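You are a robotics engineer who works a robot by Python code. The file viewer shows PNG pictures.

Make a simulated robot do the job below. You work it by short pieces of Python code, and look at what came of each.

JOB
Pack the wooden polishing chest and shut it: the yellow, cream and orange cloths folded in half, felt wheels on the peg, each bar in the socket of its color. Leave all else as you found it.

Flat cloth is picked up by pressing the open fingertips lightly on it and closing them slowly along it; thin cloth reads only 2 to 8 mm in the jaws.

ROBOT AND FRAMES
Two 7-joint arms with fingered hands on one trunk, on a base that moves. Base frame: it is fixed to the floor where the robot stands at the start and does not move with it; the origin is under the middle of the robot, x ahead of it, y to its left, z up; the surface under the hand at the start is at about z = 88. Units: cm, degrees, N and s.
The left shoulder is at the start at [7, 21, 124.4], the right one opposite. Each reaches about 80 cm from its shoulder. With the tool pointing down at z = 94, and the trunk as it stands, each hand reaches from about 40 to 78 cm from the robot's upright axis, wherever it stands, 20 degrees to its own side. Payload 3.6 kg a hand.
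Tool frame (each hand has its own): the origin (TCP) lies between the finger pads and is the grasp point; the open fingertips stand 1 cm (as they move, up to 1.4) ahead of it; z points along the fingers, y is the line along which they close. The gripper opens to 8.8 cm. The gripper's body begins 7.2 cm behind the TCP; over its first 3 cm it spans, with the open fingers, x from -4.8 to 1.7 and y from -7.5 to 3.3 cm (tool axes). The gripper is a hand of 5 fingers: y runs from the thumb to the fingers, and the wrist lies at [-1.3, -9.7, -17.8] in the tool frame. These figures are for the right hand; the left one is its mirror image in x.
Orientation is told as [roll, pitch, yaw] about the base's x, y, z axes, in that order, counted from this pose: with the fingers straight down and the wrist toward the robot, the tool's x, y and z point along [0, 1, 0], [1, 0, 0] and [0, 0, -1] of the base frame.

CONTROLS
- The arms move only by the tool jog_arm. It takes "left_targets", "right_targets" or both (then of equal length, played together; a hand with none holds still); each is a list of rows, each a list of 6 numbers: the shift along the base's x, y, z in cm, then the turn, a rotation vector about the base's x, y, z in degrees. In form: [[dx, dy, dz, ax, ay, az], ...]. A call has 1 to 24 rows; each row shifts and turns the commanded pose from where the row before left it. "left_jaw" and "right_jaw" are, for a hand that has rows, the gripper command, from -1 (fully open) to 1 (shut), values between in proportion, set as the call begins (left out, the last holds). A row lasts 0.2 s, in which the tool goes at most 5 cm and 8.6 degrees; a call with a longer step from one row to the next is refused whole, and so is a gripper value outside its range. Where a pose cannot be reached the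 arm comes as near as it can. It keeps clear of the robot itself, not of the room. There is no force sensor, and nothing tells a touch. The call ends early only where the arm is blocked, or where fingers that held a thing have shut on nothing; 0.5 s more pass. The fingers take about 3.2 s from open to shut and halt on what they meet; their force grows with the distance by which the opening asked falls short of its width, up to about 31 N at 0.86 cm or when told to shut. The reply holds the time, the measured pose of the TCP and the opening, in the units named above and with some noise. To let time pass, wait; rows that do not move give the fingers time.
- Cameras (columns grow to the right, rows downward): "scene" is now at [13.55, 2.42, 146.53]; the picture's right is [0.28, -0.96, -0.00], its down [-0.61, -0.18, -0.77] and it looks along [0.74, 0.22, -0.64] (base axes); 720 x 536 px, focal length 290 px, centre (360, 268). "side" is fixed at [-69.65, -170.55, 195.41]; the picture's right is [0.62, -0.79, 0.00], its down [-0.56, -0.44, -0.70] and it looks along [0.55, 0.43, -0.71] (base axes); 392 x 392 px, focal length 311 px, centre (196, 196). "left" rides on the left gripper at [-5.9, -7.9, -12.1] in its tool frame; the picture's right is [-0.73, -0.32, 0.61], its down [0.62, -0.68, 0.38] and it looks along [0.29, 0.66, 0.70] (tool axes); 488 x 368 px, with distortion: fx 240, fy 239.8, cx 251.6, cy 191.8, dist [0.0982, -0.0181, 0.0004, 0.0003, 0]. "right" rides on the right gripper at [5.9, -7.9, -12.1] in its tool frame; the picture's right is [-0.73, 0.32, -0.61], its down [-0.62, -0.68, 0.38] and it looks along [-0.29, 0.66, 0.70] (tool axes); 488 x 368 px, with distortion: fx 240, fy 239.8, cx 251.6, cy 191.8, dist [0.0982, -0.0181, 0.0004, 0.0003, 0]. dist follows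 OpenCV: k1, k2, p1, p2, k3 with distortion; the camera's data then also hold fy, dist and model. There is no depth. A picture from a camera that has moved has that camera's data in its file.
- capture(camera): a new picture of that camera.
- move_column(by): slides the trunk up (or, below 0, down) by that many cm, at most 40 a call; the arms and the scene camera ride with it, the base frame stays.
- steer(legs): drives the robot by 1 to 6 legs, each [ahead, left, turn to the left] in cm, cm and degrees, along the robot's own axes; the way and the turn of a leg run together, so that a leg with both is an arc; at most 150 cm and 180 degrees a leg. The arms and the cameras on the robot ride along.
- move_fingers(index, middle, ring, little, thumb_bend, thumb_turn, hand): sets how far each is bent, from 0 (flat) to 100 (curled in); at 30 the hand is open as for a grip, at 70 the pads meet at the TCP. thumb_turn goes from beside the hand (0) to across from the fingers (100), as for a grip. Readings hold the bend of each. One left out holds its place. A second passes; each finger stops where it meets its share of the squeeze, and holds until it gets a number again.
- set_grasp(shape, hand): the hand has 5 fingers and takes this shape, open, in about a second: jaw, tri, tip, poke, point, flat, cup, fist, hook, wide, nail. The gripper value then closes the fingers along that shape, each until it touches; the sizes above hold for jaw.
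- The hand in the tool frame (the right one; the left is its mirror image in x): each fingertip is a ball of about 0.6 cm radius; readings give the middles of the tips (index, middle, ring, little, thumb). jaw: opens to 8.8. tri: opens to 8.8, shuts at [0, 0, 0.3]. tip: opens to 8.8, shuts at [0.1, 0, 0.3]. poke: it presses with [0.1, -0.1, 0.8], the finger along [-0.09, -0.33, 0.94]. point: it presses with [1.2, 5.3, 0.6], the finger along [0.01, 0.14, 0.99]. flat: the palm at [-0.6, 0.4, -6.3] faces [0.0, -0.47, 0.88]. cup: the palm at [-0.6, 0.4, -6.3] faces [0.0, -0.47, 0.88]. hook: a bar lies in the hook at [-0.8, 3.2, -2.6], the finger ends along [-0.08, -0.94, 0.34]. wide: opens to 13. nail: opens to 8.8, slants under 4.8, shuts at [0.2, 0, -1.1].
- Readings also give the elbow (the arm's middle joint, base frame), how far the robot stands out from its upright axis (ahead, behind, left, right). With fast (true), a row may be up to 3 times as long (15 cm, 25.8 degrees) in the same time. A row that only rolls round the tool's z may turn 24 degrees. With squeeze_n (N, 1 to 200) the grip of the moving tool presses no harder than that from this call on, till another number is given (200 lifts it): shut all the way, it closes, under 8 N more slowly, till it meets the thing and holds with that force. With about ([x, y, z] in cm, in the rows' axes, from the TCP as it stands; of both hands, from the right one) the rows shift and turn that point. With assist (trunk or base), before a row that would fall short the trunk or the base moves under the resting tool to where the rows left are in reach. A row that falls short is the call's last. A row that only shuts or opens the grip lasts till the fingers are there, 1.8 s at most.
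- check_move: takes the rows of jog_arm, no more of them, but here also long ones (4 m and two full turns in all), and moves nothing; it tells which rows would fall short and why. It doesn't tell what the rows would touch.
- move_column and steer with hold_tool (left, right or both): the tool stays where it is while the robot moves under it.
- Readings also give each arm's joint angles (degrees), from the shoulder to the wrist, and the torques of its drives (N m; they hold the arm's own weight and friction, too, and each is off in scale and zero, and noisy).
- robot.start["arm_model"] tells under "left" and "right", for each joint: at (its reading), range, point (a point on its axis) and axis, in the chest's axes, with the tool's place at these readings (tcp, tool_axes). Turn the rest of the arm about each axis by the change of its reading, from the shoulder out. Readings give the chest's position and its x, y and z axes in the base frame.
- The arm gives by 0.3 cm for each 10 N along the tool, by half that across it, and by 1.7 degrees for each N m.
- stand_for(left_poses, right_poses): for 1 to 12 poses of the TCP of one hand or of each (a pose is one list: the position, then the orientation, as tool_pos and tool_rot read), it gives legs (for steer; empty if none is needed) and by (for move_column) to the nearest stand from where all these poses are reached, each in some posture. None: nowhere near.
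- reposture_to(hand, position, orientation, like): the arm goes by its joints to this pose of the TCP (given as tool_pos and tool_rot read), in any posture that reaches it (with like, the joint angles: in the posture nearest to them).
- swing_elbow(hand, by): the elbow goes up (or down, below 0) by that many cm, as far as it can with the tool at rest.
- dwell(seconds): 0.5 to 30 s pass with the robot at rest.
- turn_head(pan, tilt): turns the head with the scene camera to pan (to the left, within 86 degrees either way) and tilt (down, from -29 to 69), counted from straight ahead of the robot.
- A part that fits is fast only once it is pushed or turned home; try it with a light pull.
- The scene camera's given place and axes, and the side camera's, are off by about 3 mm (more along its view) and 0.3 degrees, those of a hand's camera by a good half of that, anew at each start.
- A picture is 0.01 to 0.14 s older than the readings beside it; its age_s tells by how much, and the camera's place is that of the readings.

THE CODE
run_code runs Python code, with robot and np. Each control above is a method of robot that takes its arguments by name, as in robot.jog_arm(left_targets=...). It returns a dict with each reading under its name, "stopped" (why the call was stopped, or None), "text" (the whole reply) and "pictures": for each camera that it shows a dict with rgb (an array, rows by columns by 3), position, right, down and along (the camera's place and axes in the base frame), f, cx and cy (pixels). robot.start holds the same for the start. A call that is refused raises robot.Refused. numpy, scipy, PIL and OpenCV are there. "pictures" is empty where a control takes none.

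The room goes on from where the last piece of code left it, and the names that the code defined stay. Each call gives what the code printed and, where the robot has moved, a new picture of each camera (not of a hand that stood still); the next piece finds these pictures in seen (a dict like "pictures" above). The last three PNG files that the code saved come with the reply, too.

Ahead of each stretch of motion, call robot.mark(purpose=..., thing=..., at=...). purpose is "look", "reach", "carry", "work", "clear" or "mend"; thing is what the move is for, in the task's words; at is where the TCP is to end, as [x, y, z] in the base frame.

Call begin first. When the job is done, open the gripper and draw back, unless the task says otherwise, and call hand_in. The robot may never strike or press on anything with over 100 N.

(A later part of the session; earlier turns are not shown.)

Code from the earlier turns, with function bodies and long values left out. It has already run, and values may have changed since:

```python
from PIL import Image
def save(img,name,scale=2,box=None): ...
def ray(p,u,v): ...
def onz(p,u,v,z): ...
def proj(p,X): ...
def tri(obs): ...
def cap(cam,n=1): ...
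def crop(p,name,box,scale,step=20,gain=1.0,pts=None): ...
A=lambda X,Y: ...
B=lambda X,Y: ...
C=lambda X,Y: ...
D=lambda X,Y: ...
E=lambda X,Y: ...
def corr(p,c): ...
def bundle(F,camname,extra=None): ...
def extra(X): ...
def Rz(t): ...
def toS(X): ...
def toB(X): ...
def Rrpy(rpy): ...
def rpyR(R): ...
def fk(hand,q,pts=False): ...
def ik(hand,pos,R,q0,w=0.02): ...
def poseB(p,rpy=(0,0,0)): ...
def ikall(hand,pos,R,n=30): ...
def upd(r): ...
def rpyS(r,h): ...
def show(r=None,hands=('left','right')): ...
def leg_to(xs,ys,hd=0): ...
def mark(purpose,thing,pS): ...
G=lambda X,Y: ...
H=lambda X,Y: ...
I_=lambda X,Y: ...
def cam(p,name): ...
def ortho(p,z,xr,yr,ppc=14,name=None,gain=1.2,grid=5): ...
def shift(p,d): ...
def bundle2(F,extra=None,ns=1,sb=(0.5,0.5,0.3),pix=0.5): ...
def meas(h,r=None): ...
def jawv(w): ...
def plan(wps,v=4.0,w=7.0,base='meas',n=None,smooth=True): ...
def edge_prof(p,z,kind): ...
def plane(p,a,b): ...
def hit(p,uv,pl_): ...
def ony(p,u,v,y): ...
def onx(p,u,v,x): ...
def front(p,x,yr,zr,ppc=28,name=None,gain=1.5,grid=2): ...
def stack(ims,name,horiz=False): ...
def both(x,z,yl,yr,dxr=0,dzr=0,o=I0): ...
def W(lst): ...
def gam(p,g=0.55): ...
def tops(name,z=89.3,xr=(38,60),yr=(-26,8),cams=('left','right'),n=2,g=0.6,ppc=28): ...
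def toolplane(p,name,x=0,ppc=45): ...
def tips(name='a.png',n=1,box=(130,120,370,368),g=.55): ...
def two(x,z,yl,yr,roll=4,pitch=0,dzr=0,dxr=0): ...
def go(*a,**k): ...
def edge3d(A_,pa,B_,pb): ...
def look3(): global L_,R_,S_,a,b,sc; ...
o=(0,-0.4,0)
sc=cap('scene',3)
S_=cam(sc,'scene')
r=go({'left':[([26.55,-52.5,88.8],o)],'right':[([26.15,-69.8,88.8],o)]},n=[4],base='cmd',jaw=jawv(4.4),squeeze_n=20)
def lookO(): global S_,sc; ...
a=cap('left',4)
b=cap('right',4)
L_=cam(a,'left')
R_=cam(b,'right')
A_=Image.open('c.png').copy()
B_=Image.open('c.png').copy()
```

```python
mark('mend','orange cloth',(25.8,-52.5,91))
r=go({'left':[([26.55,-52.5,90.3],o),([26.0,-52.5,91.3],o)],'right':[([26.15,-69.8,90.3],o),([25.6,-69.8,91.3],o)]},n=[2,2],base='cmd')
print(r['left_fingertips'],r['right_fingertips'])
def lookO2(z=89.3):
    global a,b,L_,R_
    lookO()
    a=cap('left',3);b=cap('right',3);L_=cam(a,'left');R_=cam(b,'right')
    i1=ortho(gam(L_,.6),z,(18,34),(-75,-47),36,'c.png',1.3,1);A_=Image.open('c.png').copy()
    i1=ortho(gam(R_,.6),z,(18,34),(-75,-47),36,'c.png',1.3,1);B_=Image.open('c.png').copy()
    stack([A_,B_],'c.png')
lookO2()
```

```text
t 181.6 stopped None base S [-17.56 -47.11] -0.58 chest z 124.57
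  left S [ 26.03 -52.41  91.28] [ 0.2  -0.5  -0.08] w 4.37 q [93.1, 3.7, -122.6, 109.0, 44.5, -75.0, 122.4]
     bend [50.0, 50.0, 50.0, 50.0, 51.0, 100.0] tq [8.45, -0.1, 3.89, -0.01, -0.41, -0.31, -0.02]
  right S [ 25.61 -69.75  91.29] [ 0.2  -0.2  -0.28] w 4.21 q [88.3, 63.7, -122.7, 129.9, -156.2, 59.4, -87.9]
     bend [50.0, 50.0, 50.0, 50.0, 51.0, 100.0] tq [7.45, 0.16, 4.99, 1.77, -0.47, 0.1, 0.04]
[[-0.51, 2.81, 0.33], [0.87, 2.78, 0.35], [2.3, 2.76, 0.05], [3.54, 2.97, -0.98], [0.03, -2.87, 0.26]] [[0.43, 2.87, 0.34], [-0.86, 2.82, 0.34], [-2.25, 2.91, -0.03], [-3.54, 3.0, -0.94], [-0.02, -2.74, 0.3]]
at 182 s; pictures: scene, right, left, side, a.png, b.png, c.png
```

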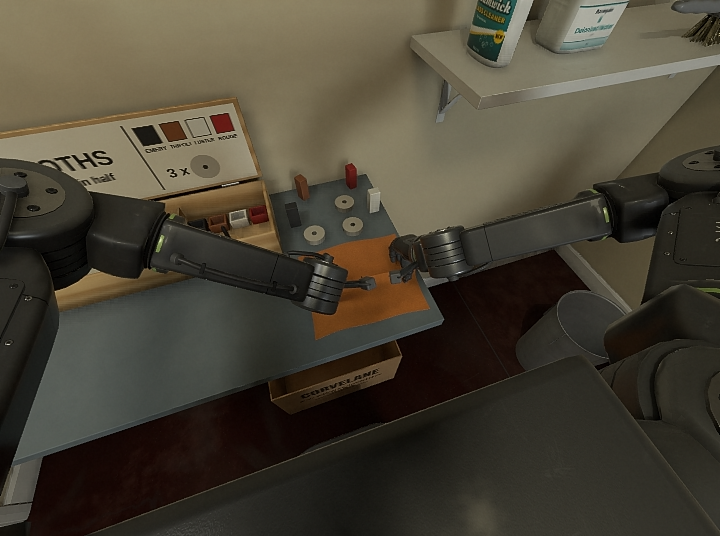

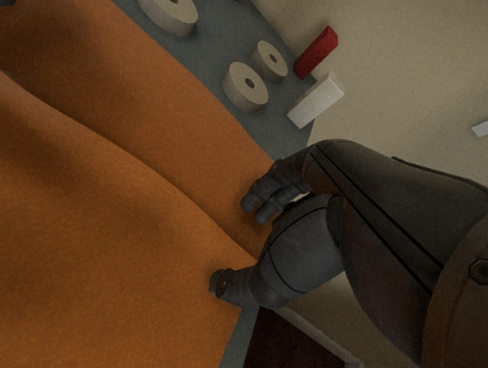

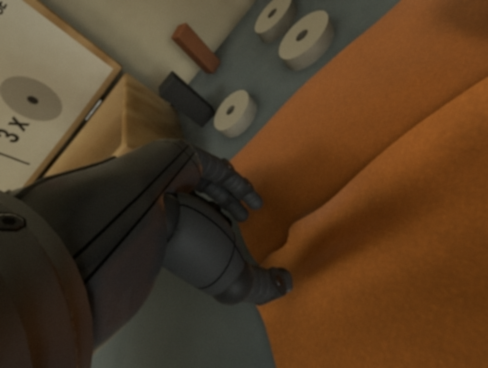

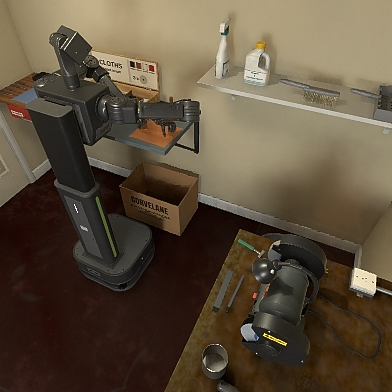

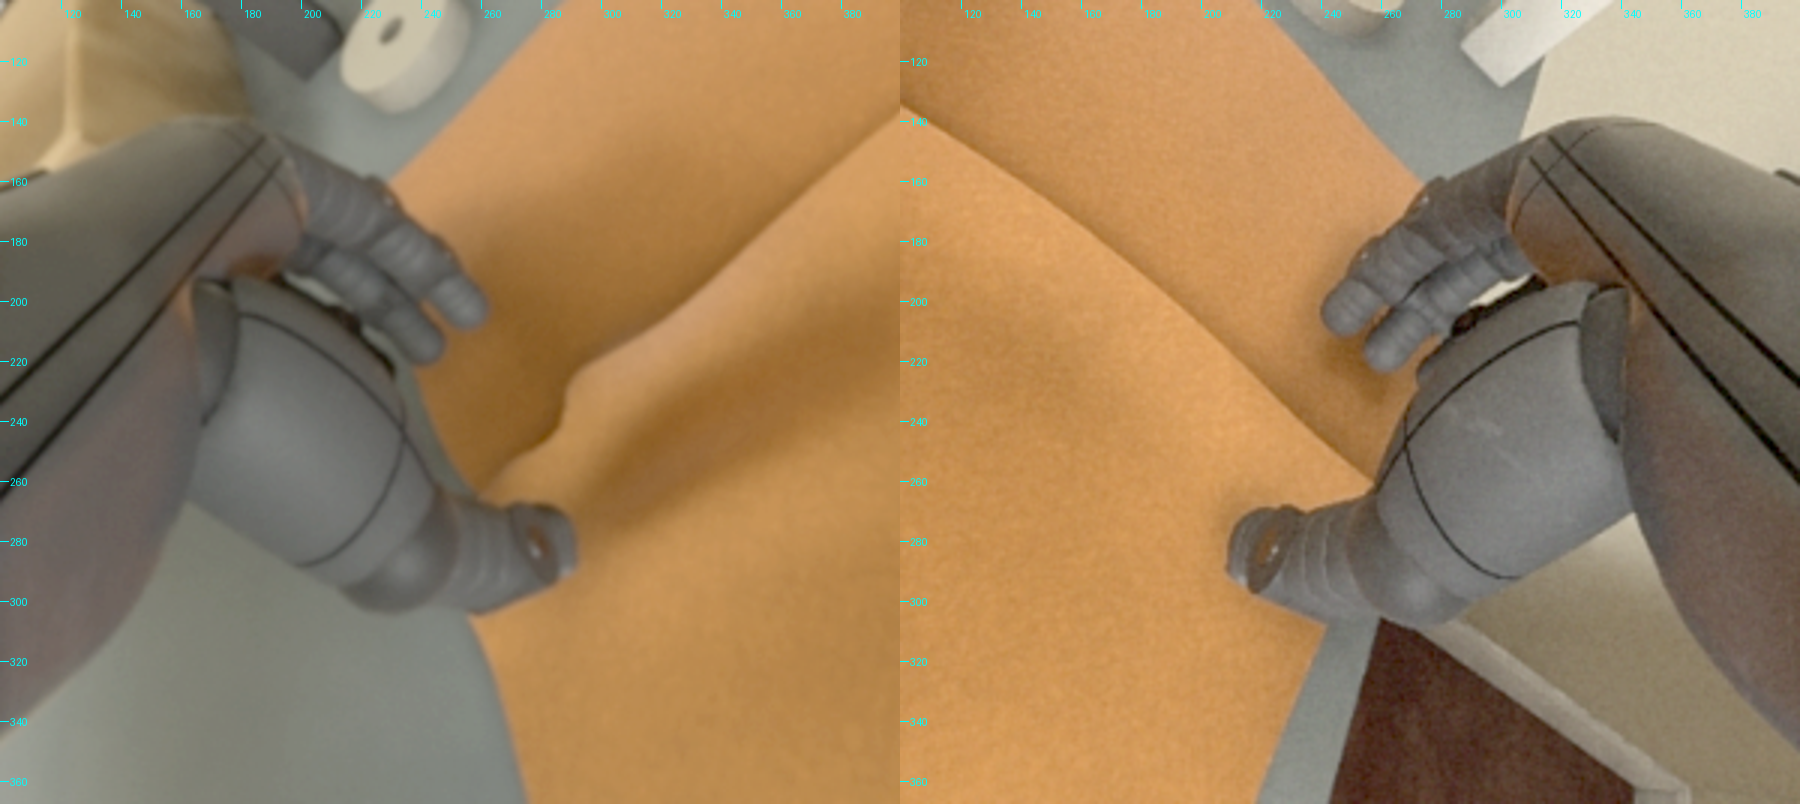

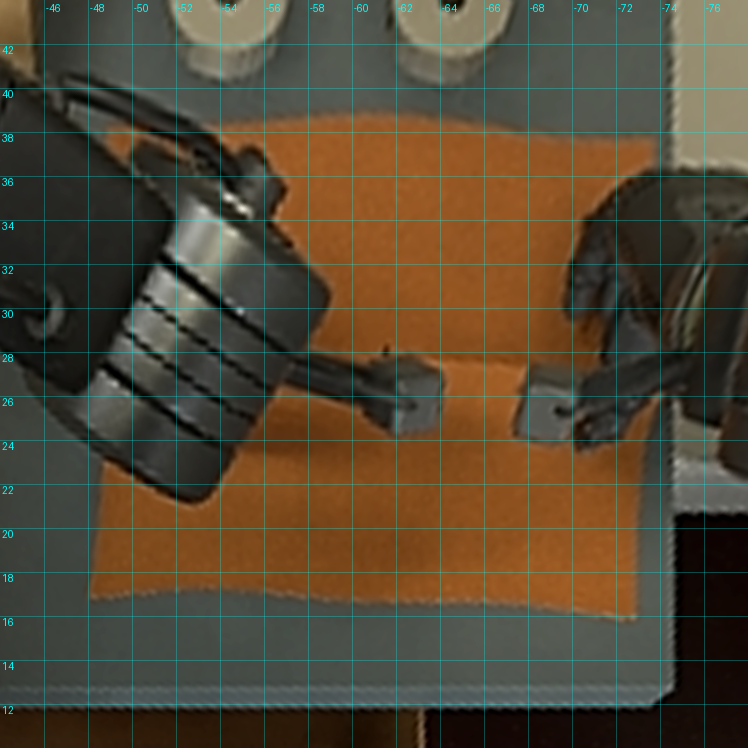

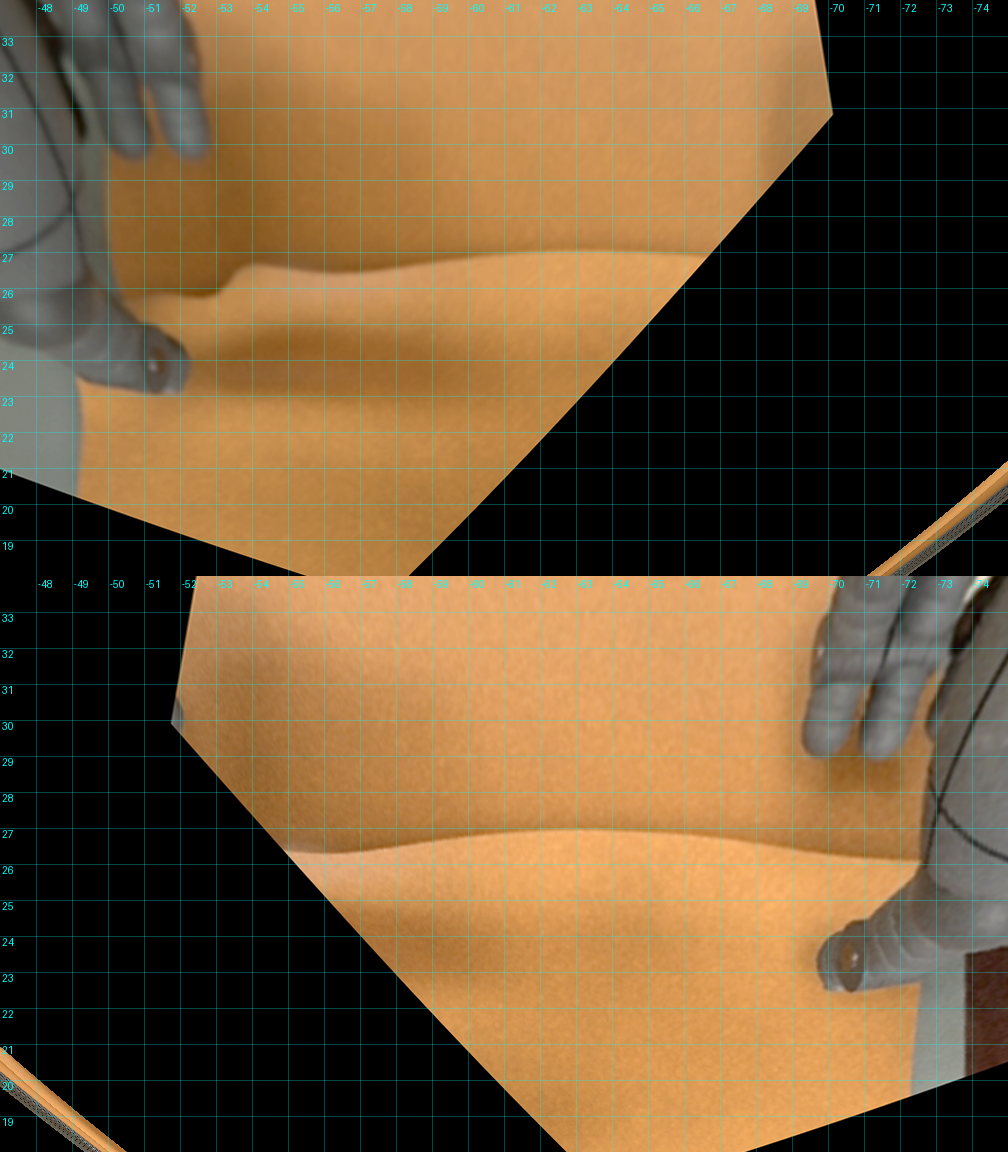

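```python
mark('reach','orange cloth',(25.3,-52.7,89.0))
o=(0,0.6,0)
r=go({'left':[([25.4,-52.8,89.0],o)],'right':[([25.2,-69.9,89.0],o)]},n=[3],base='cmd')
r=go({'left':[([25.1,-52.8,89.05],o)],'right':[([24.9,-69.9,89.05],o)]},n=[12],base='cmd',jaw=1,squeeze_n=6)
print(r['left_fingertips'],r['right_fingertips'])
lookO2()
```

```text
t 182.6 stopped None base S [-17.55 -47.11] -0.58 chest z 124.4
  left S [ 25.45 -52.72  89.09] [ 0.2   0.5  -0.08] w 4.45 q [90.9, 2.2, -124.2, 107.0, 43.6, -73.8, 123.5]
     bend [50.0, 50.0, 50.0, 50.0, 50.0, 100.0] tq [7.43, -0.56, 3.17, 0.48, -0.18, -0.01, -0.1]
  right S [ 25.26 -69.79  89.06] [-0.1   0.3  -0.28] w 4.25 q [85.1, 62.3, -123.1, 127.9, -159.1, 58.6, -86.1]
     bend [50.0, 50.0, 50.0, 50.0, 51.0, 100.0] tq [6.19, 1.52, 3.49, 1.45, 0.01, -0.04, 0.04]
t 187.7 stopped None base S [-17.55 -47.1 ] -0.58 chest z 124.39
  left S [ 25.35 -52.71  89.18] [0.1  0.3  0.02] w 0.12 q [90.9, 2.1, -124.1, 107.3, 43.4, -74.3, 123.9]
     bend [64.0, 59.0, 70.0, 70.0, 70.0, 100.0] tq [5.44, -1.87, 2.65, 2.74, 0.72, 0.52, -0.17]
  right S [ 25.1  -69.82  89.11] [-0.1   0.2  -0.28] w 0.47 q [85.0, 62.8, -123.1, 128.4, -159.5, 58.7, -86.0]
     bend [64.0, 59.0, 67.0, 68.0, 70.0, 100.0] tq [5.55, 1.86, 2.39, 1.78, 0.38, 0.16, -0.1]
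[[-0.64, 0.83, 0.51], [0.88, 1.92, 0.14], [2.5, 0.64, 0.01], [3.56, 0.77, -0.92], [0.03, -0.18, 0.37]] [[0.65, 1.1, 0.43], [-0.91, 1.81, 0.23], [-2.28, 1.08, 0.06], [-3.64, 1.11, -1.11], [-0.03, -0.01, 0.22]]
at 188 s; pictures: scene, right, left, side, a.png, b.png, c.png
```

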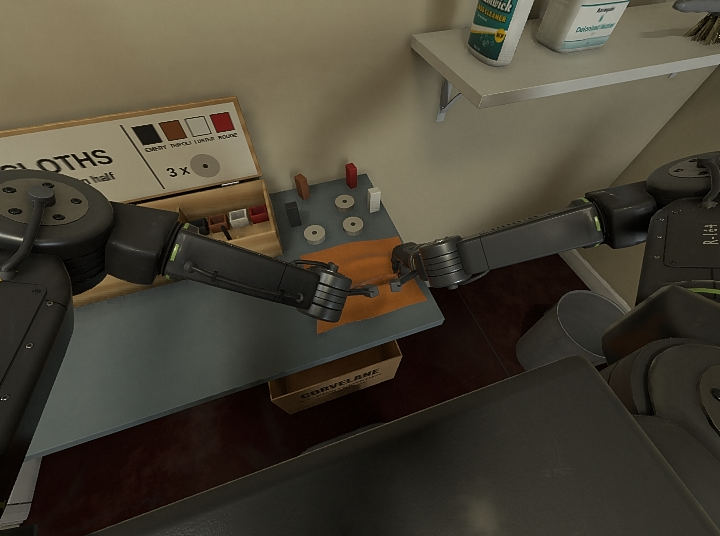

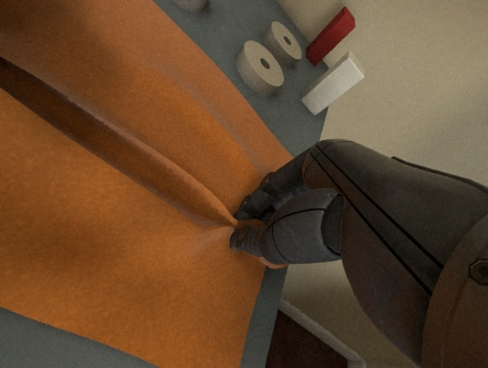

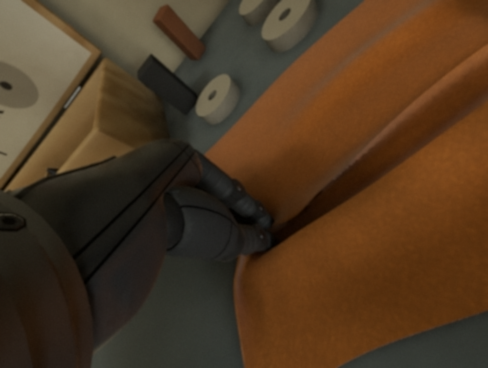

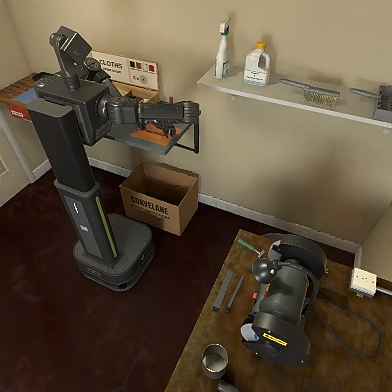

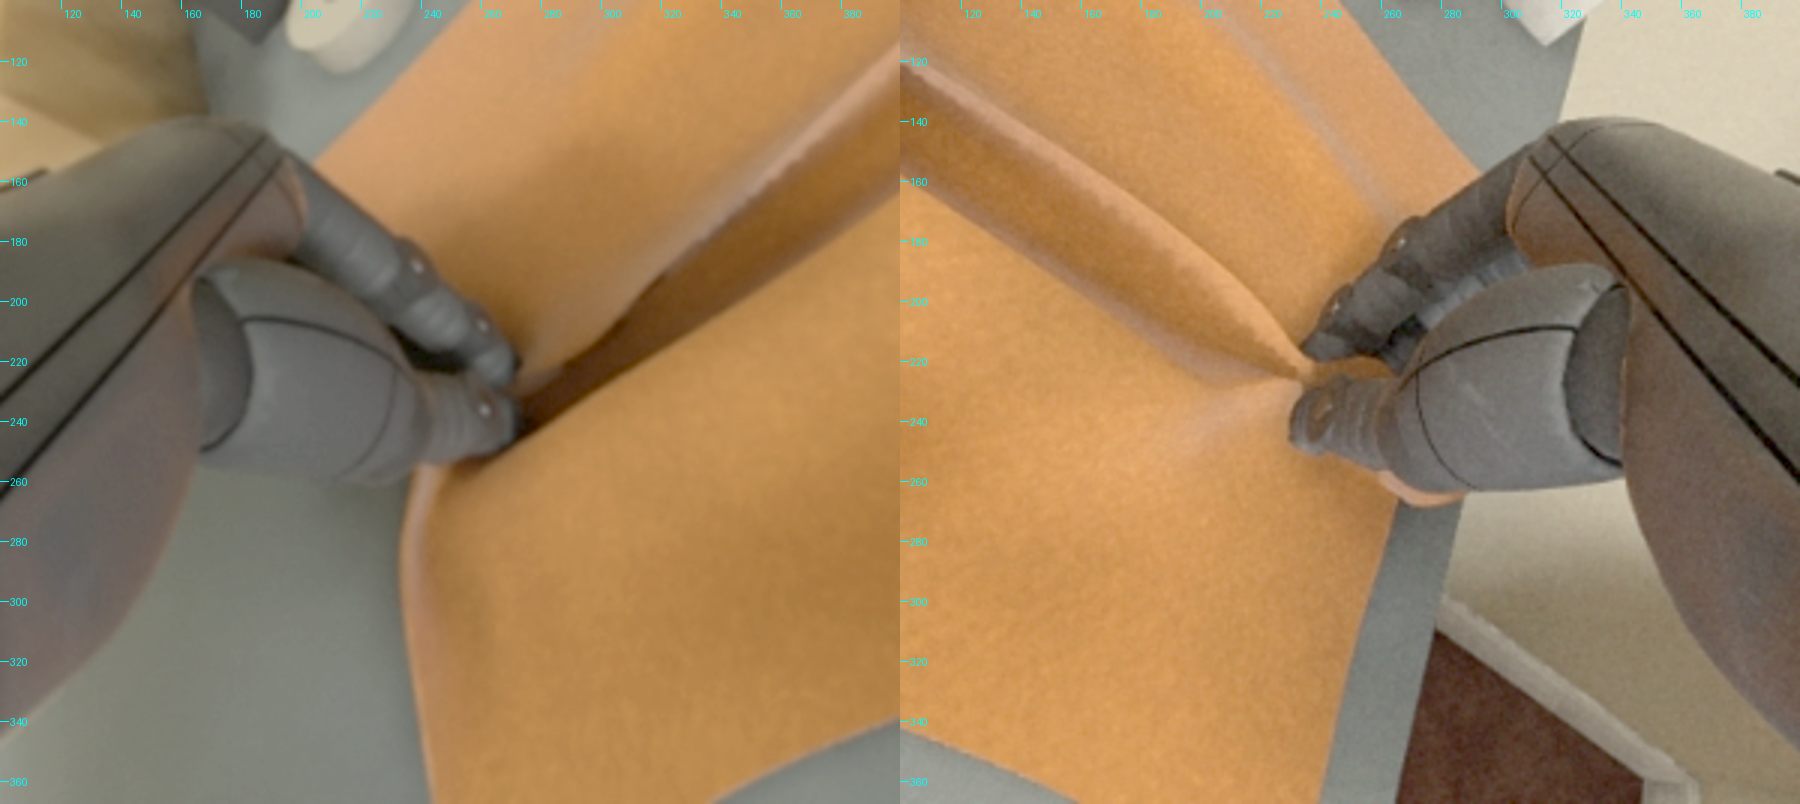

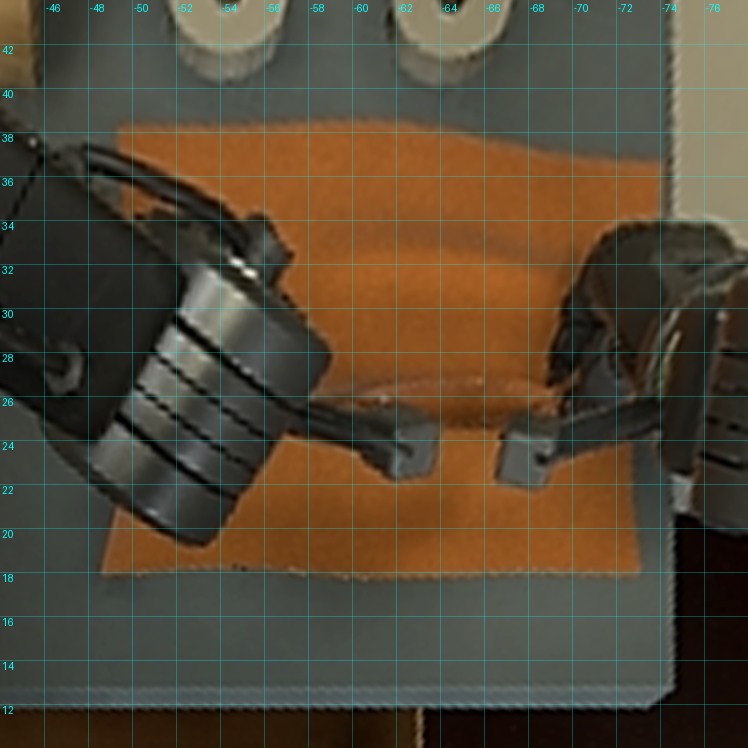

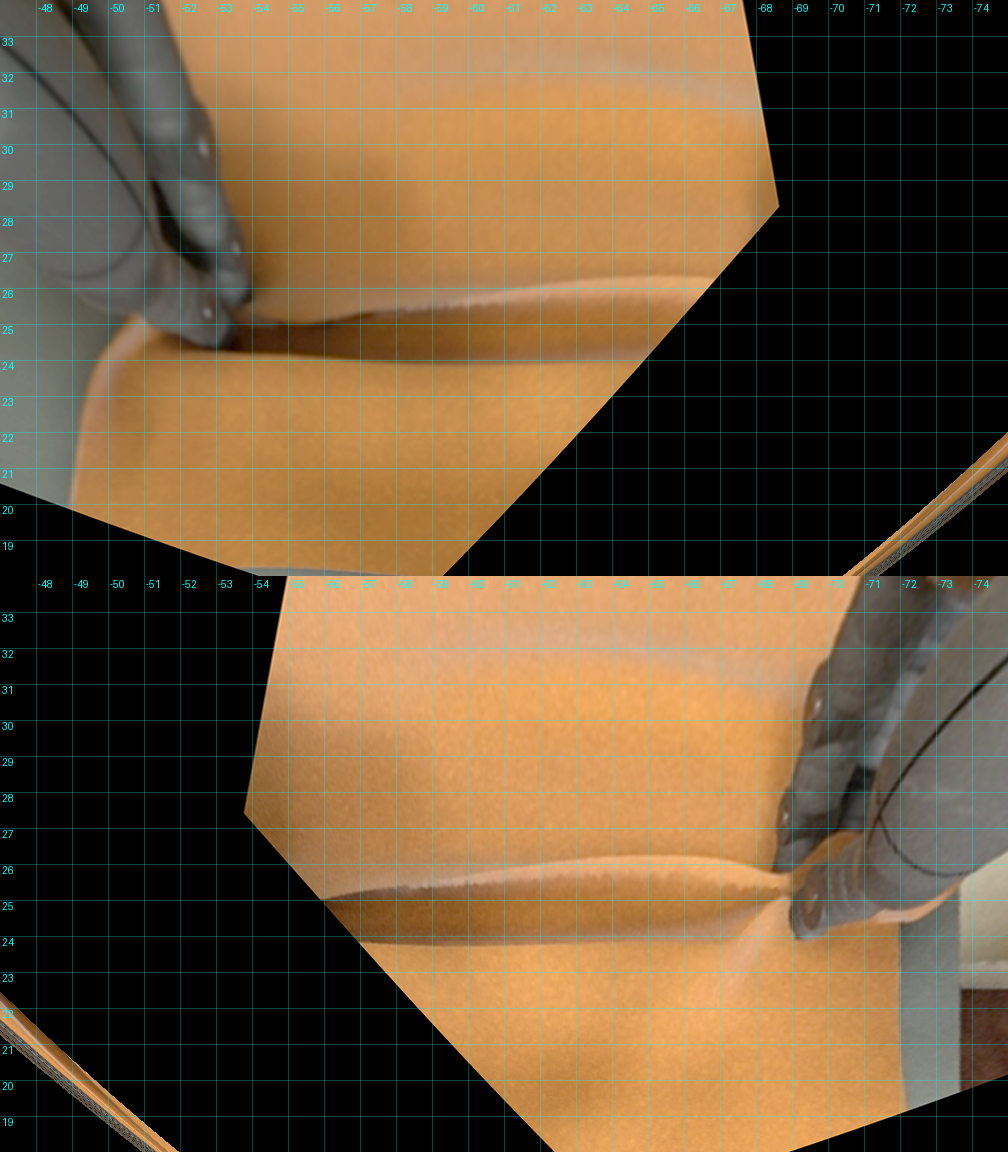

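```python
a=cap('left',5);b=cap('right',5)
crop(gam(a,.5),'a.png',(200,170,340,300),8,10,1.3)
crop(gam(b,.5),'b.png',(180,170,320,300),8,10,1.3)
```

```text
at 188 s; pictures: a.png, b.png
```

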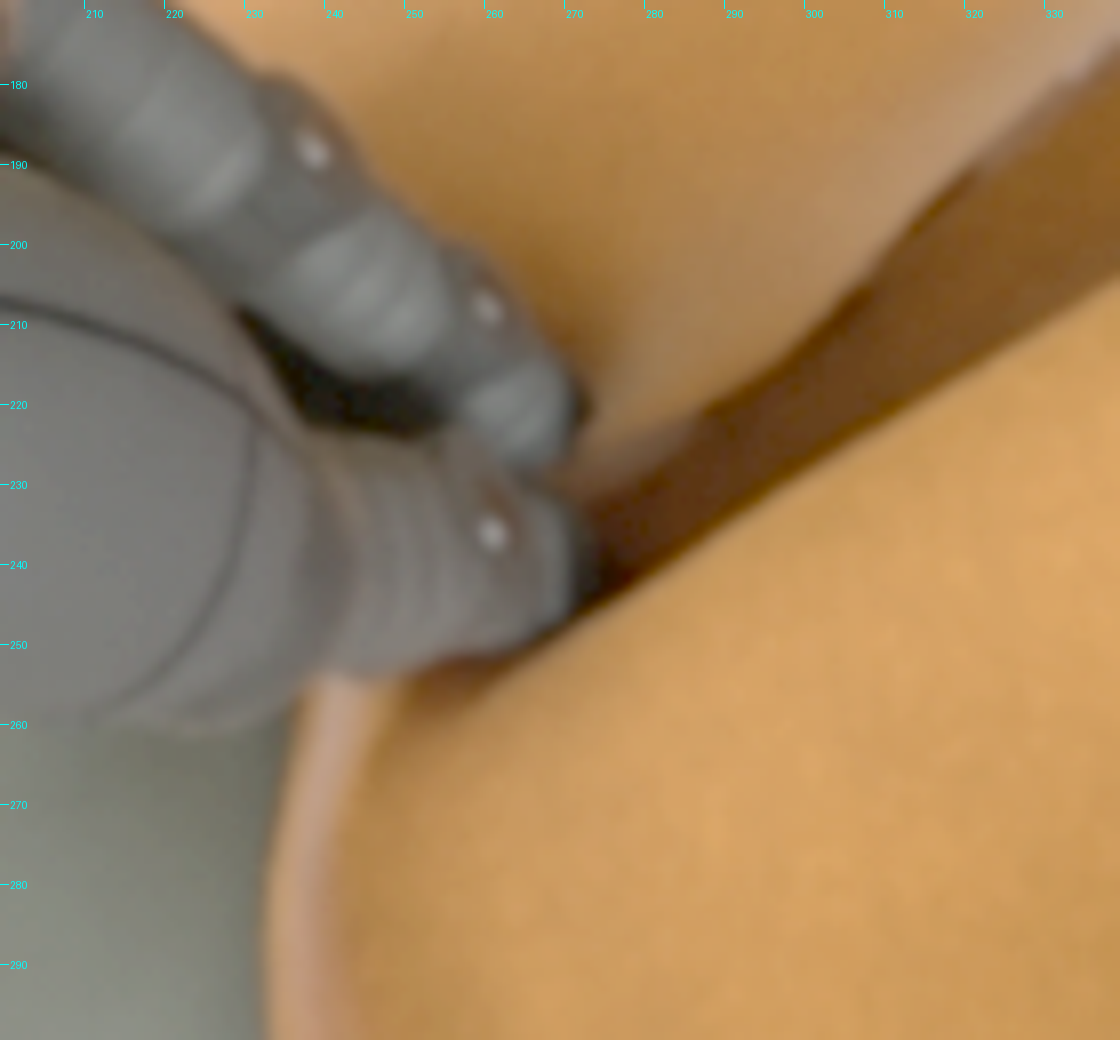

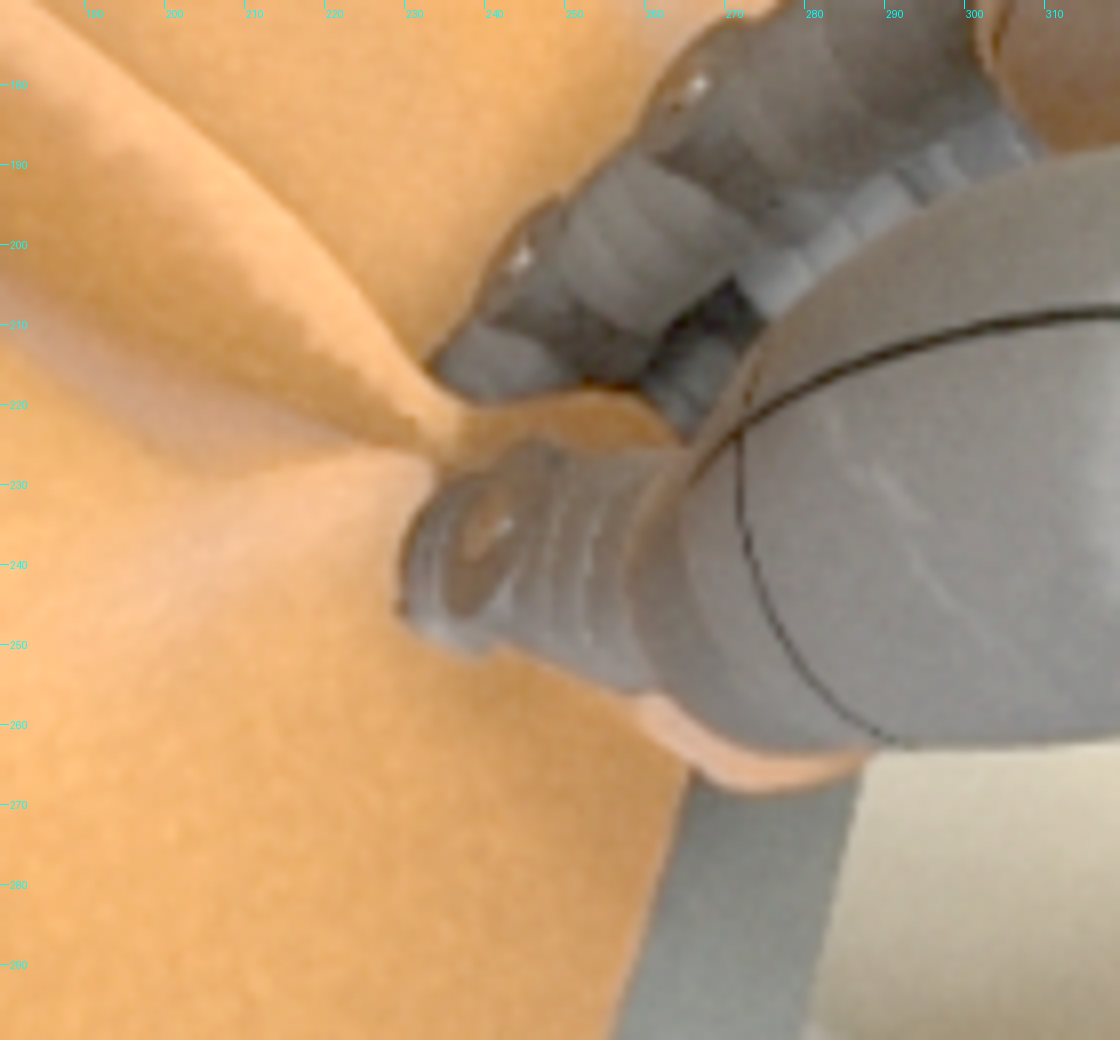

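```python
mark('mend','orange cloth',(25.1,-52.8,91.6))
r=go({'left':[([25.1,-52.8,90.6],o),([25.1,-52.8,91.8],o),([25.1,-52.8,91.8],o)],'right':[([24.9,-69.9,89.5],o),([24.9,-69.9,90.3],o),([24.9,-69.9,90.5],o)]},n=[1,2,4],base='cmd',jaw={'left':jawv(4.4),'right':1},squeeze_n=6)
print(r['left_fingertips'],r['right_fingertips'])
lookO2()
```

```text
t 189.2 stopped None base S [-17.55 -47.11] -0.58 chest z 124.43
  left S [ 25.19 -52.79  91.71] [ 0.1   0.6  -0.08] w 4.25 q [94.3, 3.0, -122.1, 110.0, 46.8, -75.1, 122.9]
     bend [50.0, 50.0, 50.0, 50.0, 51.0, 100.0] tq [8.13, 0.31, 3.93, 0.13, -0.4, -0.23, -0.07]
  right S [ 24.93 -69.84  90.4 ] [-0.1   0.5  -0.28] w 0.23 q [86.2, 64.0, -121.9, 130.1, -157.0, 59.8, -88.1]
     bend [65.0, 60.0, 69.0, 70.0, 70.0, 100.0] tq [8.08, 1.53, 4.92, 1.78, -0.36, 0.05, -0.02]
[[-0.51, 2.7, 0.36], [0.93, 2.8, 0.25], [2.29, 2.91, -0.01], [3.64, 3.0, -0.98], [0.03, -2.81, 0.29]] [[0.53, 1.04, 0.42], [-0.89, 1.65, 0.13], [-2.3, 0.9, 0.02], [-3.7, 0.98, -1.15], [-0.07, -0.02, 0.25]]
at 189 s; pictures: scene, right, left, side, a.png, b.png, c.png
```

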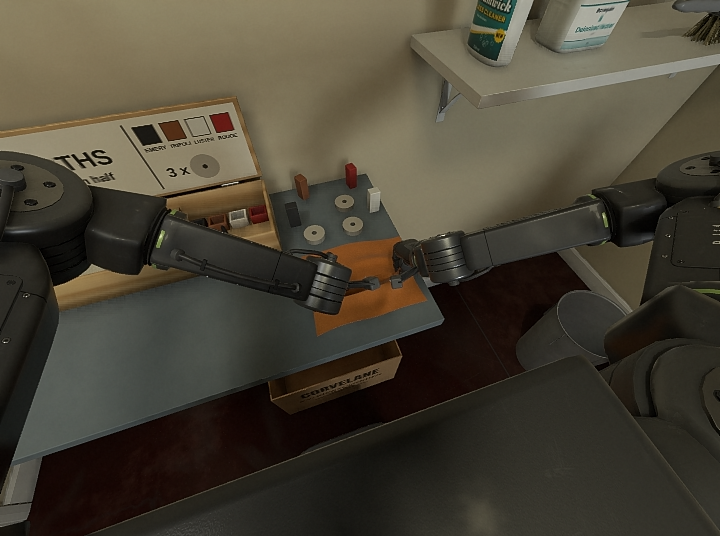

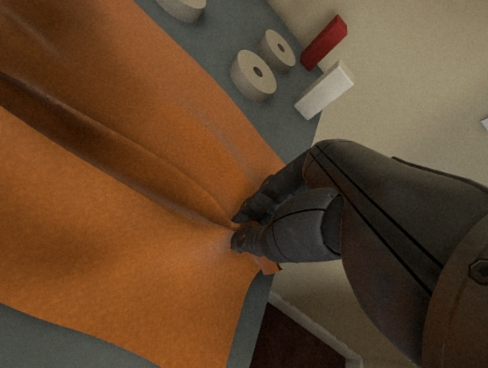

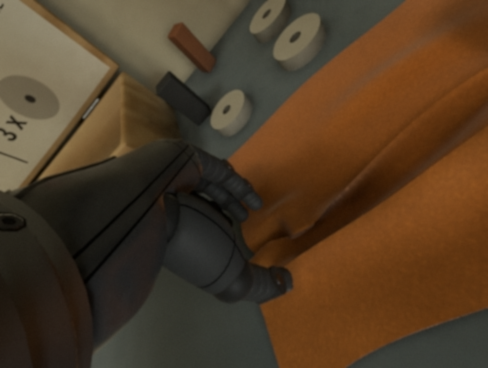

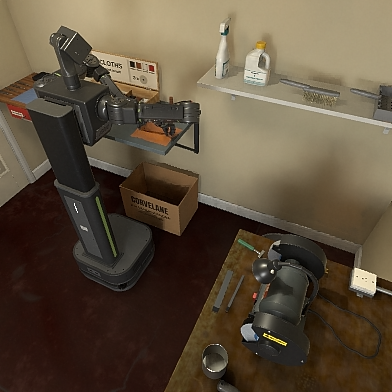

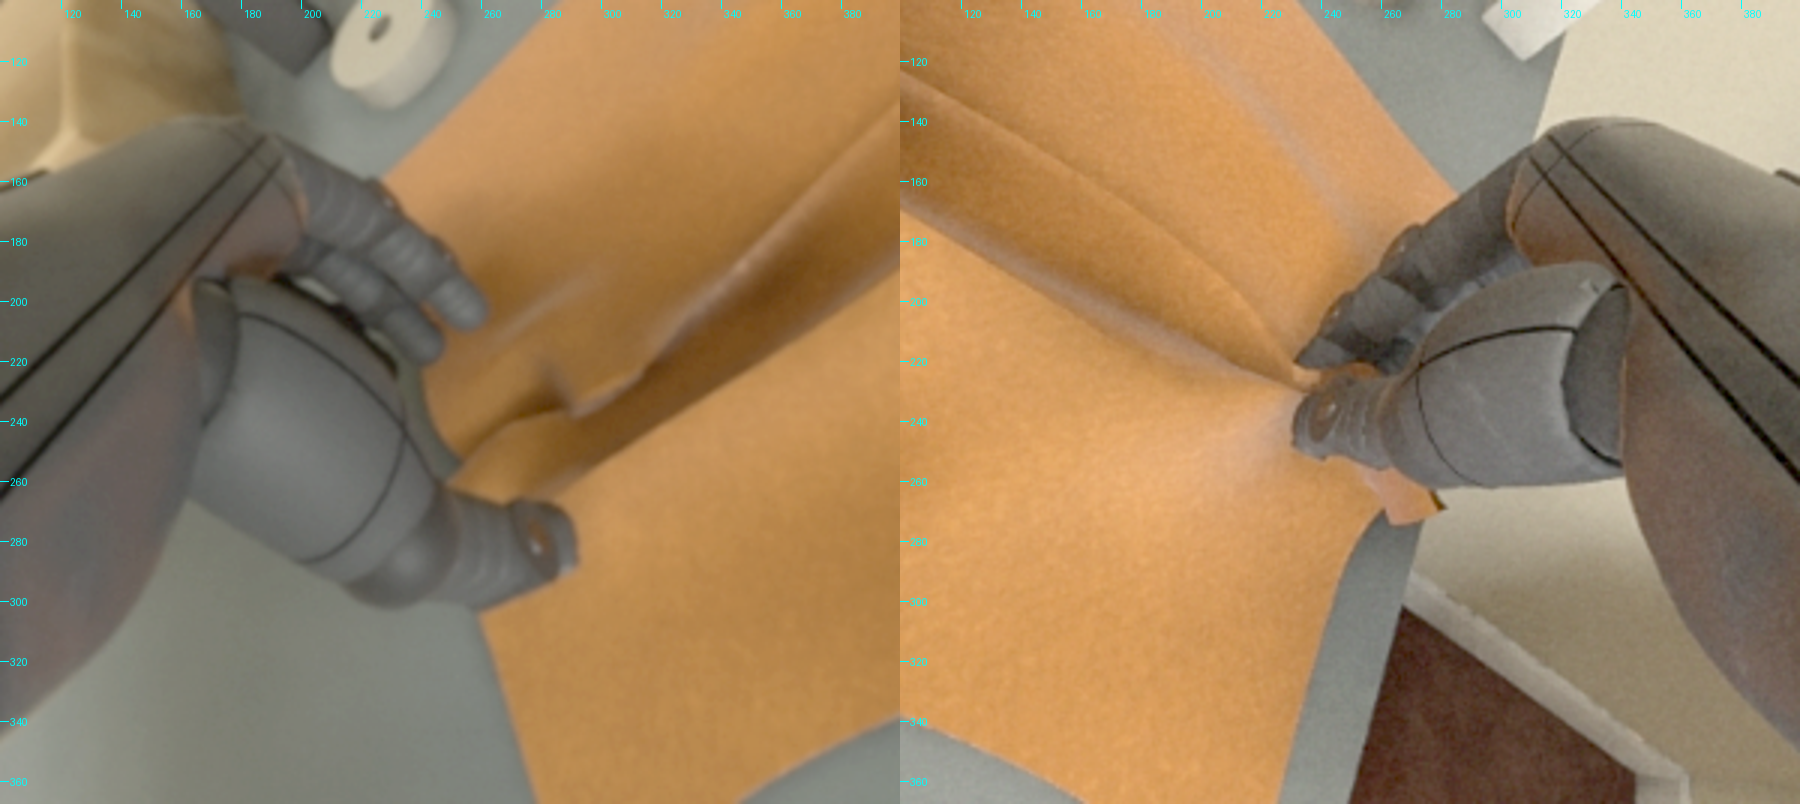

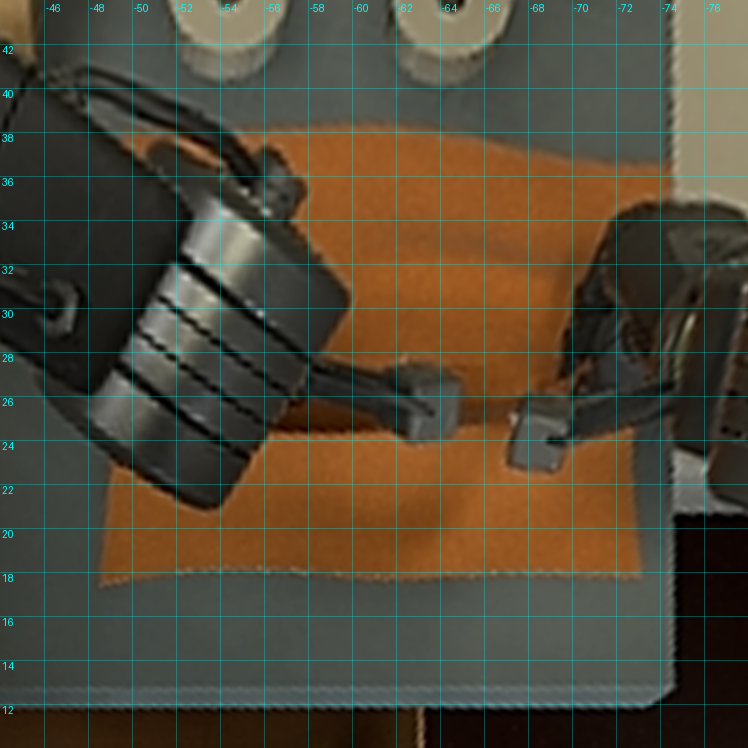

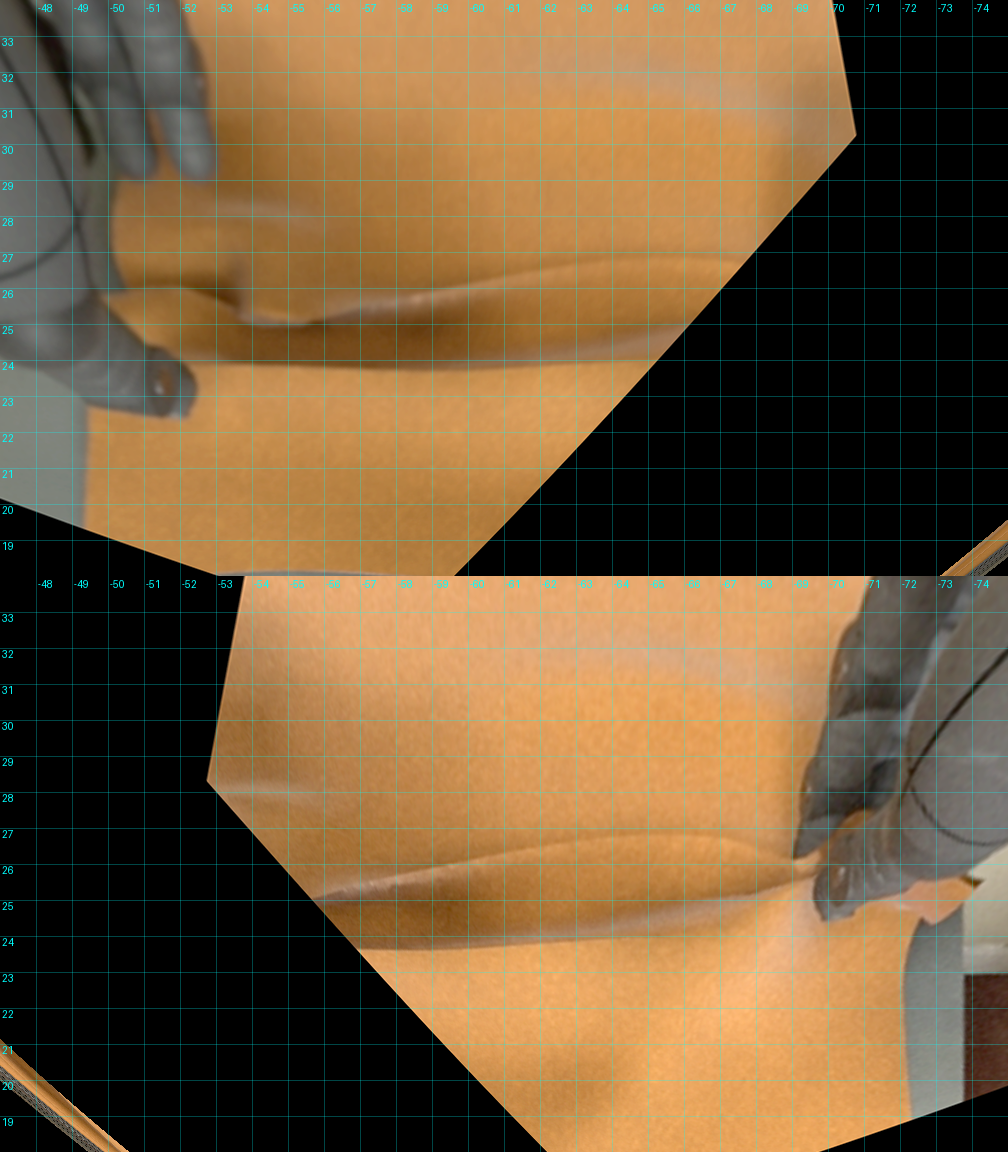

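```python
b=cap('right',5);R_=cam(b,'right')
crop(gam(b,.5),'a.png',(180,170,320,300),8,10,1.3)
for uv in [(180,160),(210,191),(225,210),(233,221),(245,222),(255,221)]:
    print(uv,[onx(R_,*uv,x).round(1) for x in (25.0,25.5,26)])
```

```text
(180, 160) [array([ 25. , -63.9,  92.5]), array([ 25.5, -63.9,  91.8]), array([ 26. , -63.9,  91.2])]
(210, 191) [array([ 25. , -66.1,  92. ]), array([ 25.5, -66.2,  91.3]), array([ 26. , -66.4,  90.6])]
(225, 210) [array([ 25. , -67.6,  91.4]), array([ 25.5, -67.8,  90.7]), array([ 26., -68.,  90.])]
(233, 221) [array([ 25. , -68.4,  91.1]), array([ 25.5, -68.7,  90.3]), array([ 26. , -69. ,  89.6])]
(245, 222) [array([ 25. , -68.9,  91.7]), array([ 25.5, -69.2,  91.1]), array([ 26. , -69.5,  90.4])]
(255, 221) [array([ 25. , -69.1,  92.4]), array([ 25.5, -69.5,  91.8]), array([ 26. , -69.8,  91.1])]
at 189 s; pictures: a.png
```

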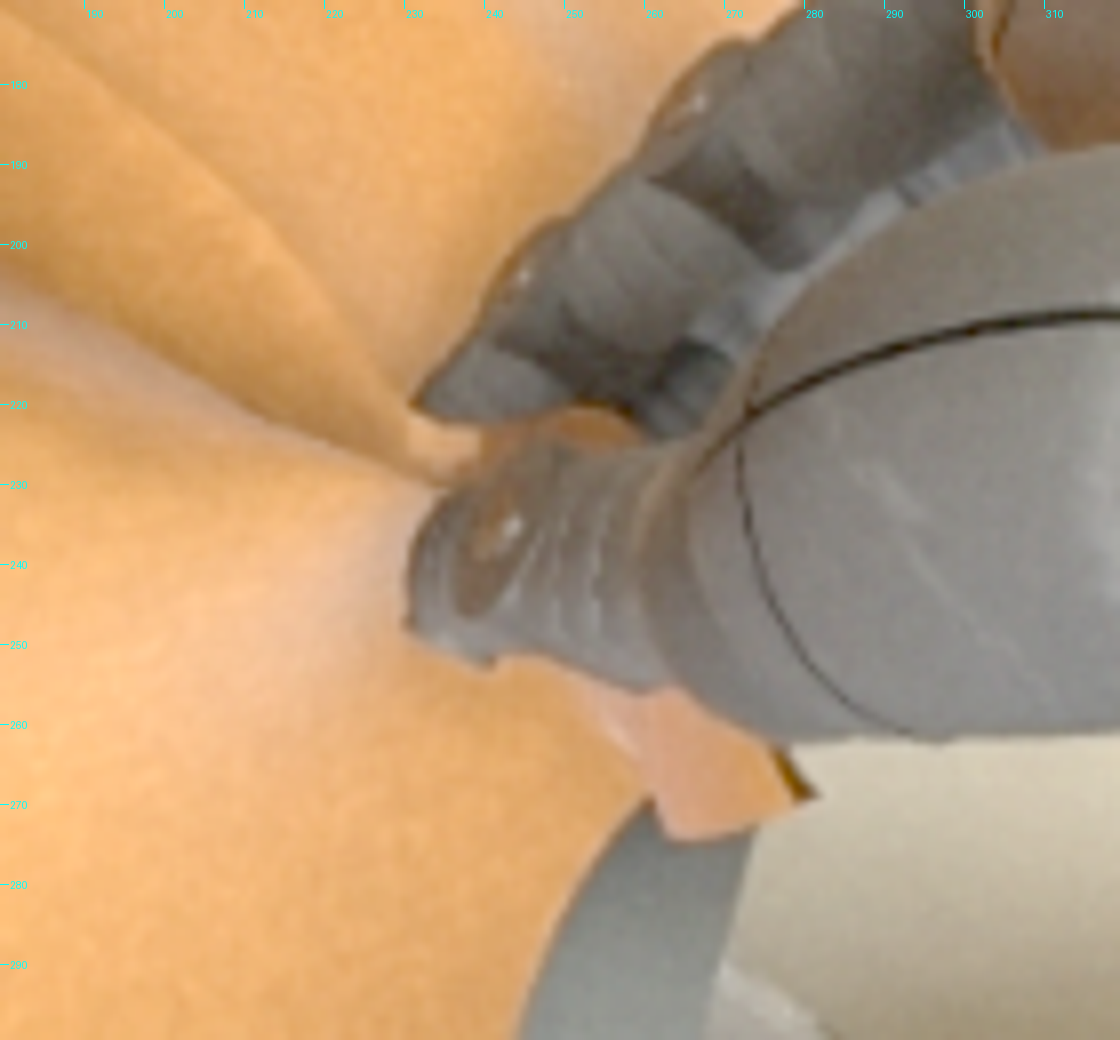

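```python
mark('reach','orange cloth',(25.0,-52.4,89.3))
o=(0,0.6,0)
r=go({'left':[([25.0,-52.4,89.3],(0,0,0))]},n=[3],base='cmd')
r=go({'left':[([24.9,-52.4,89.3],(0,0,0))]},n=[11],base='cmd',jaw=1,squeeze_n=6)
print(r['left_fingertips'],r['right_fingertips'])
lookO2()
```

```text
t 190.5 stopped None base S [-17.55 -47.11] -0.58 chest z 124.43
  left S [ 25.1  -52.38  89.19] [ 0.    0.2  -0.08] w 4.25 q [90.9, 2.8, -124.3, 108.4, 42.7, -74.6, 124.4]
     bend [50.0, 50.0, 50.0, 50.0, 51.0, 100.0] tq [8.05, 0.56, 3.63, 0.94, -0.51, -0.26, 0.0]
t 194.8 stopped None base S [-17.55 -47.11] -0.58 chest z 124.43
  left S [ 24.96 -52.39  89.29] [ 0.    0.2  -0.08] w 0.0 q [91.0, 2.8, -124.2, 108.7, 42.8, -74.8, 124.4]
     bend [70.0, 70.0, 72.0, 72.0, 70.0, 100.0] tq [8.31, 0.99, 3.04, 0.55, -0.23, -0.18, -0.15]
[[-0.52, 0.31, 0.43], [0.89, 0.2, 0.5], [2.33, -0.08, 0.12], [3.62, -0.02, -0.9], [0.05, -1.0, 0.41]] [[0.53, 1.04, 0.42], [-0.89, 1.65, 0.13], [-2.3, 0.9, 0.02], [-3.7, 0.98, -1.15], [-0.07, -0.02, 0.25]]
at 195 s; pictures: scene, left, side, a.png, b.png, c.png
```

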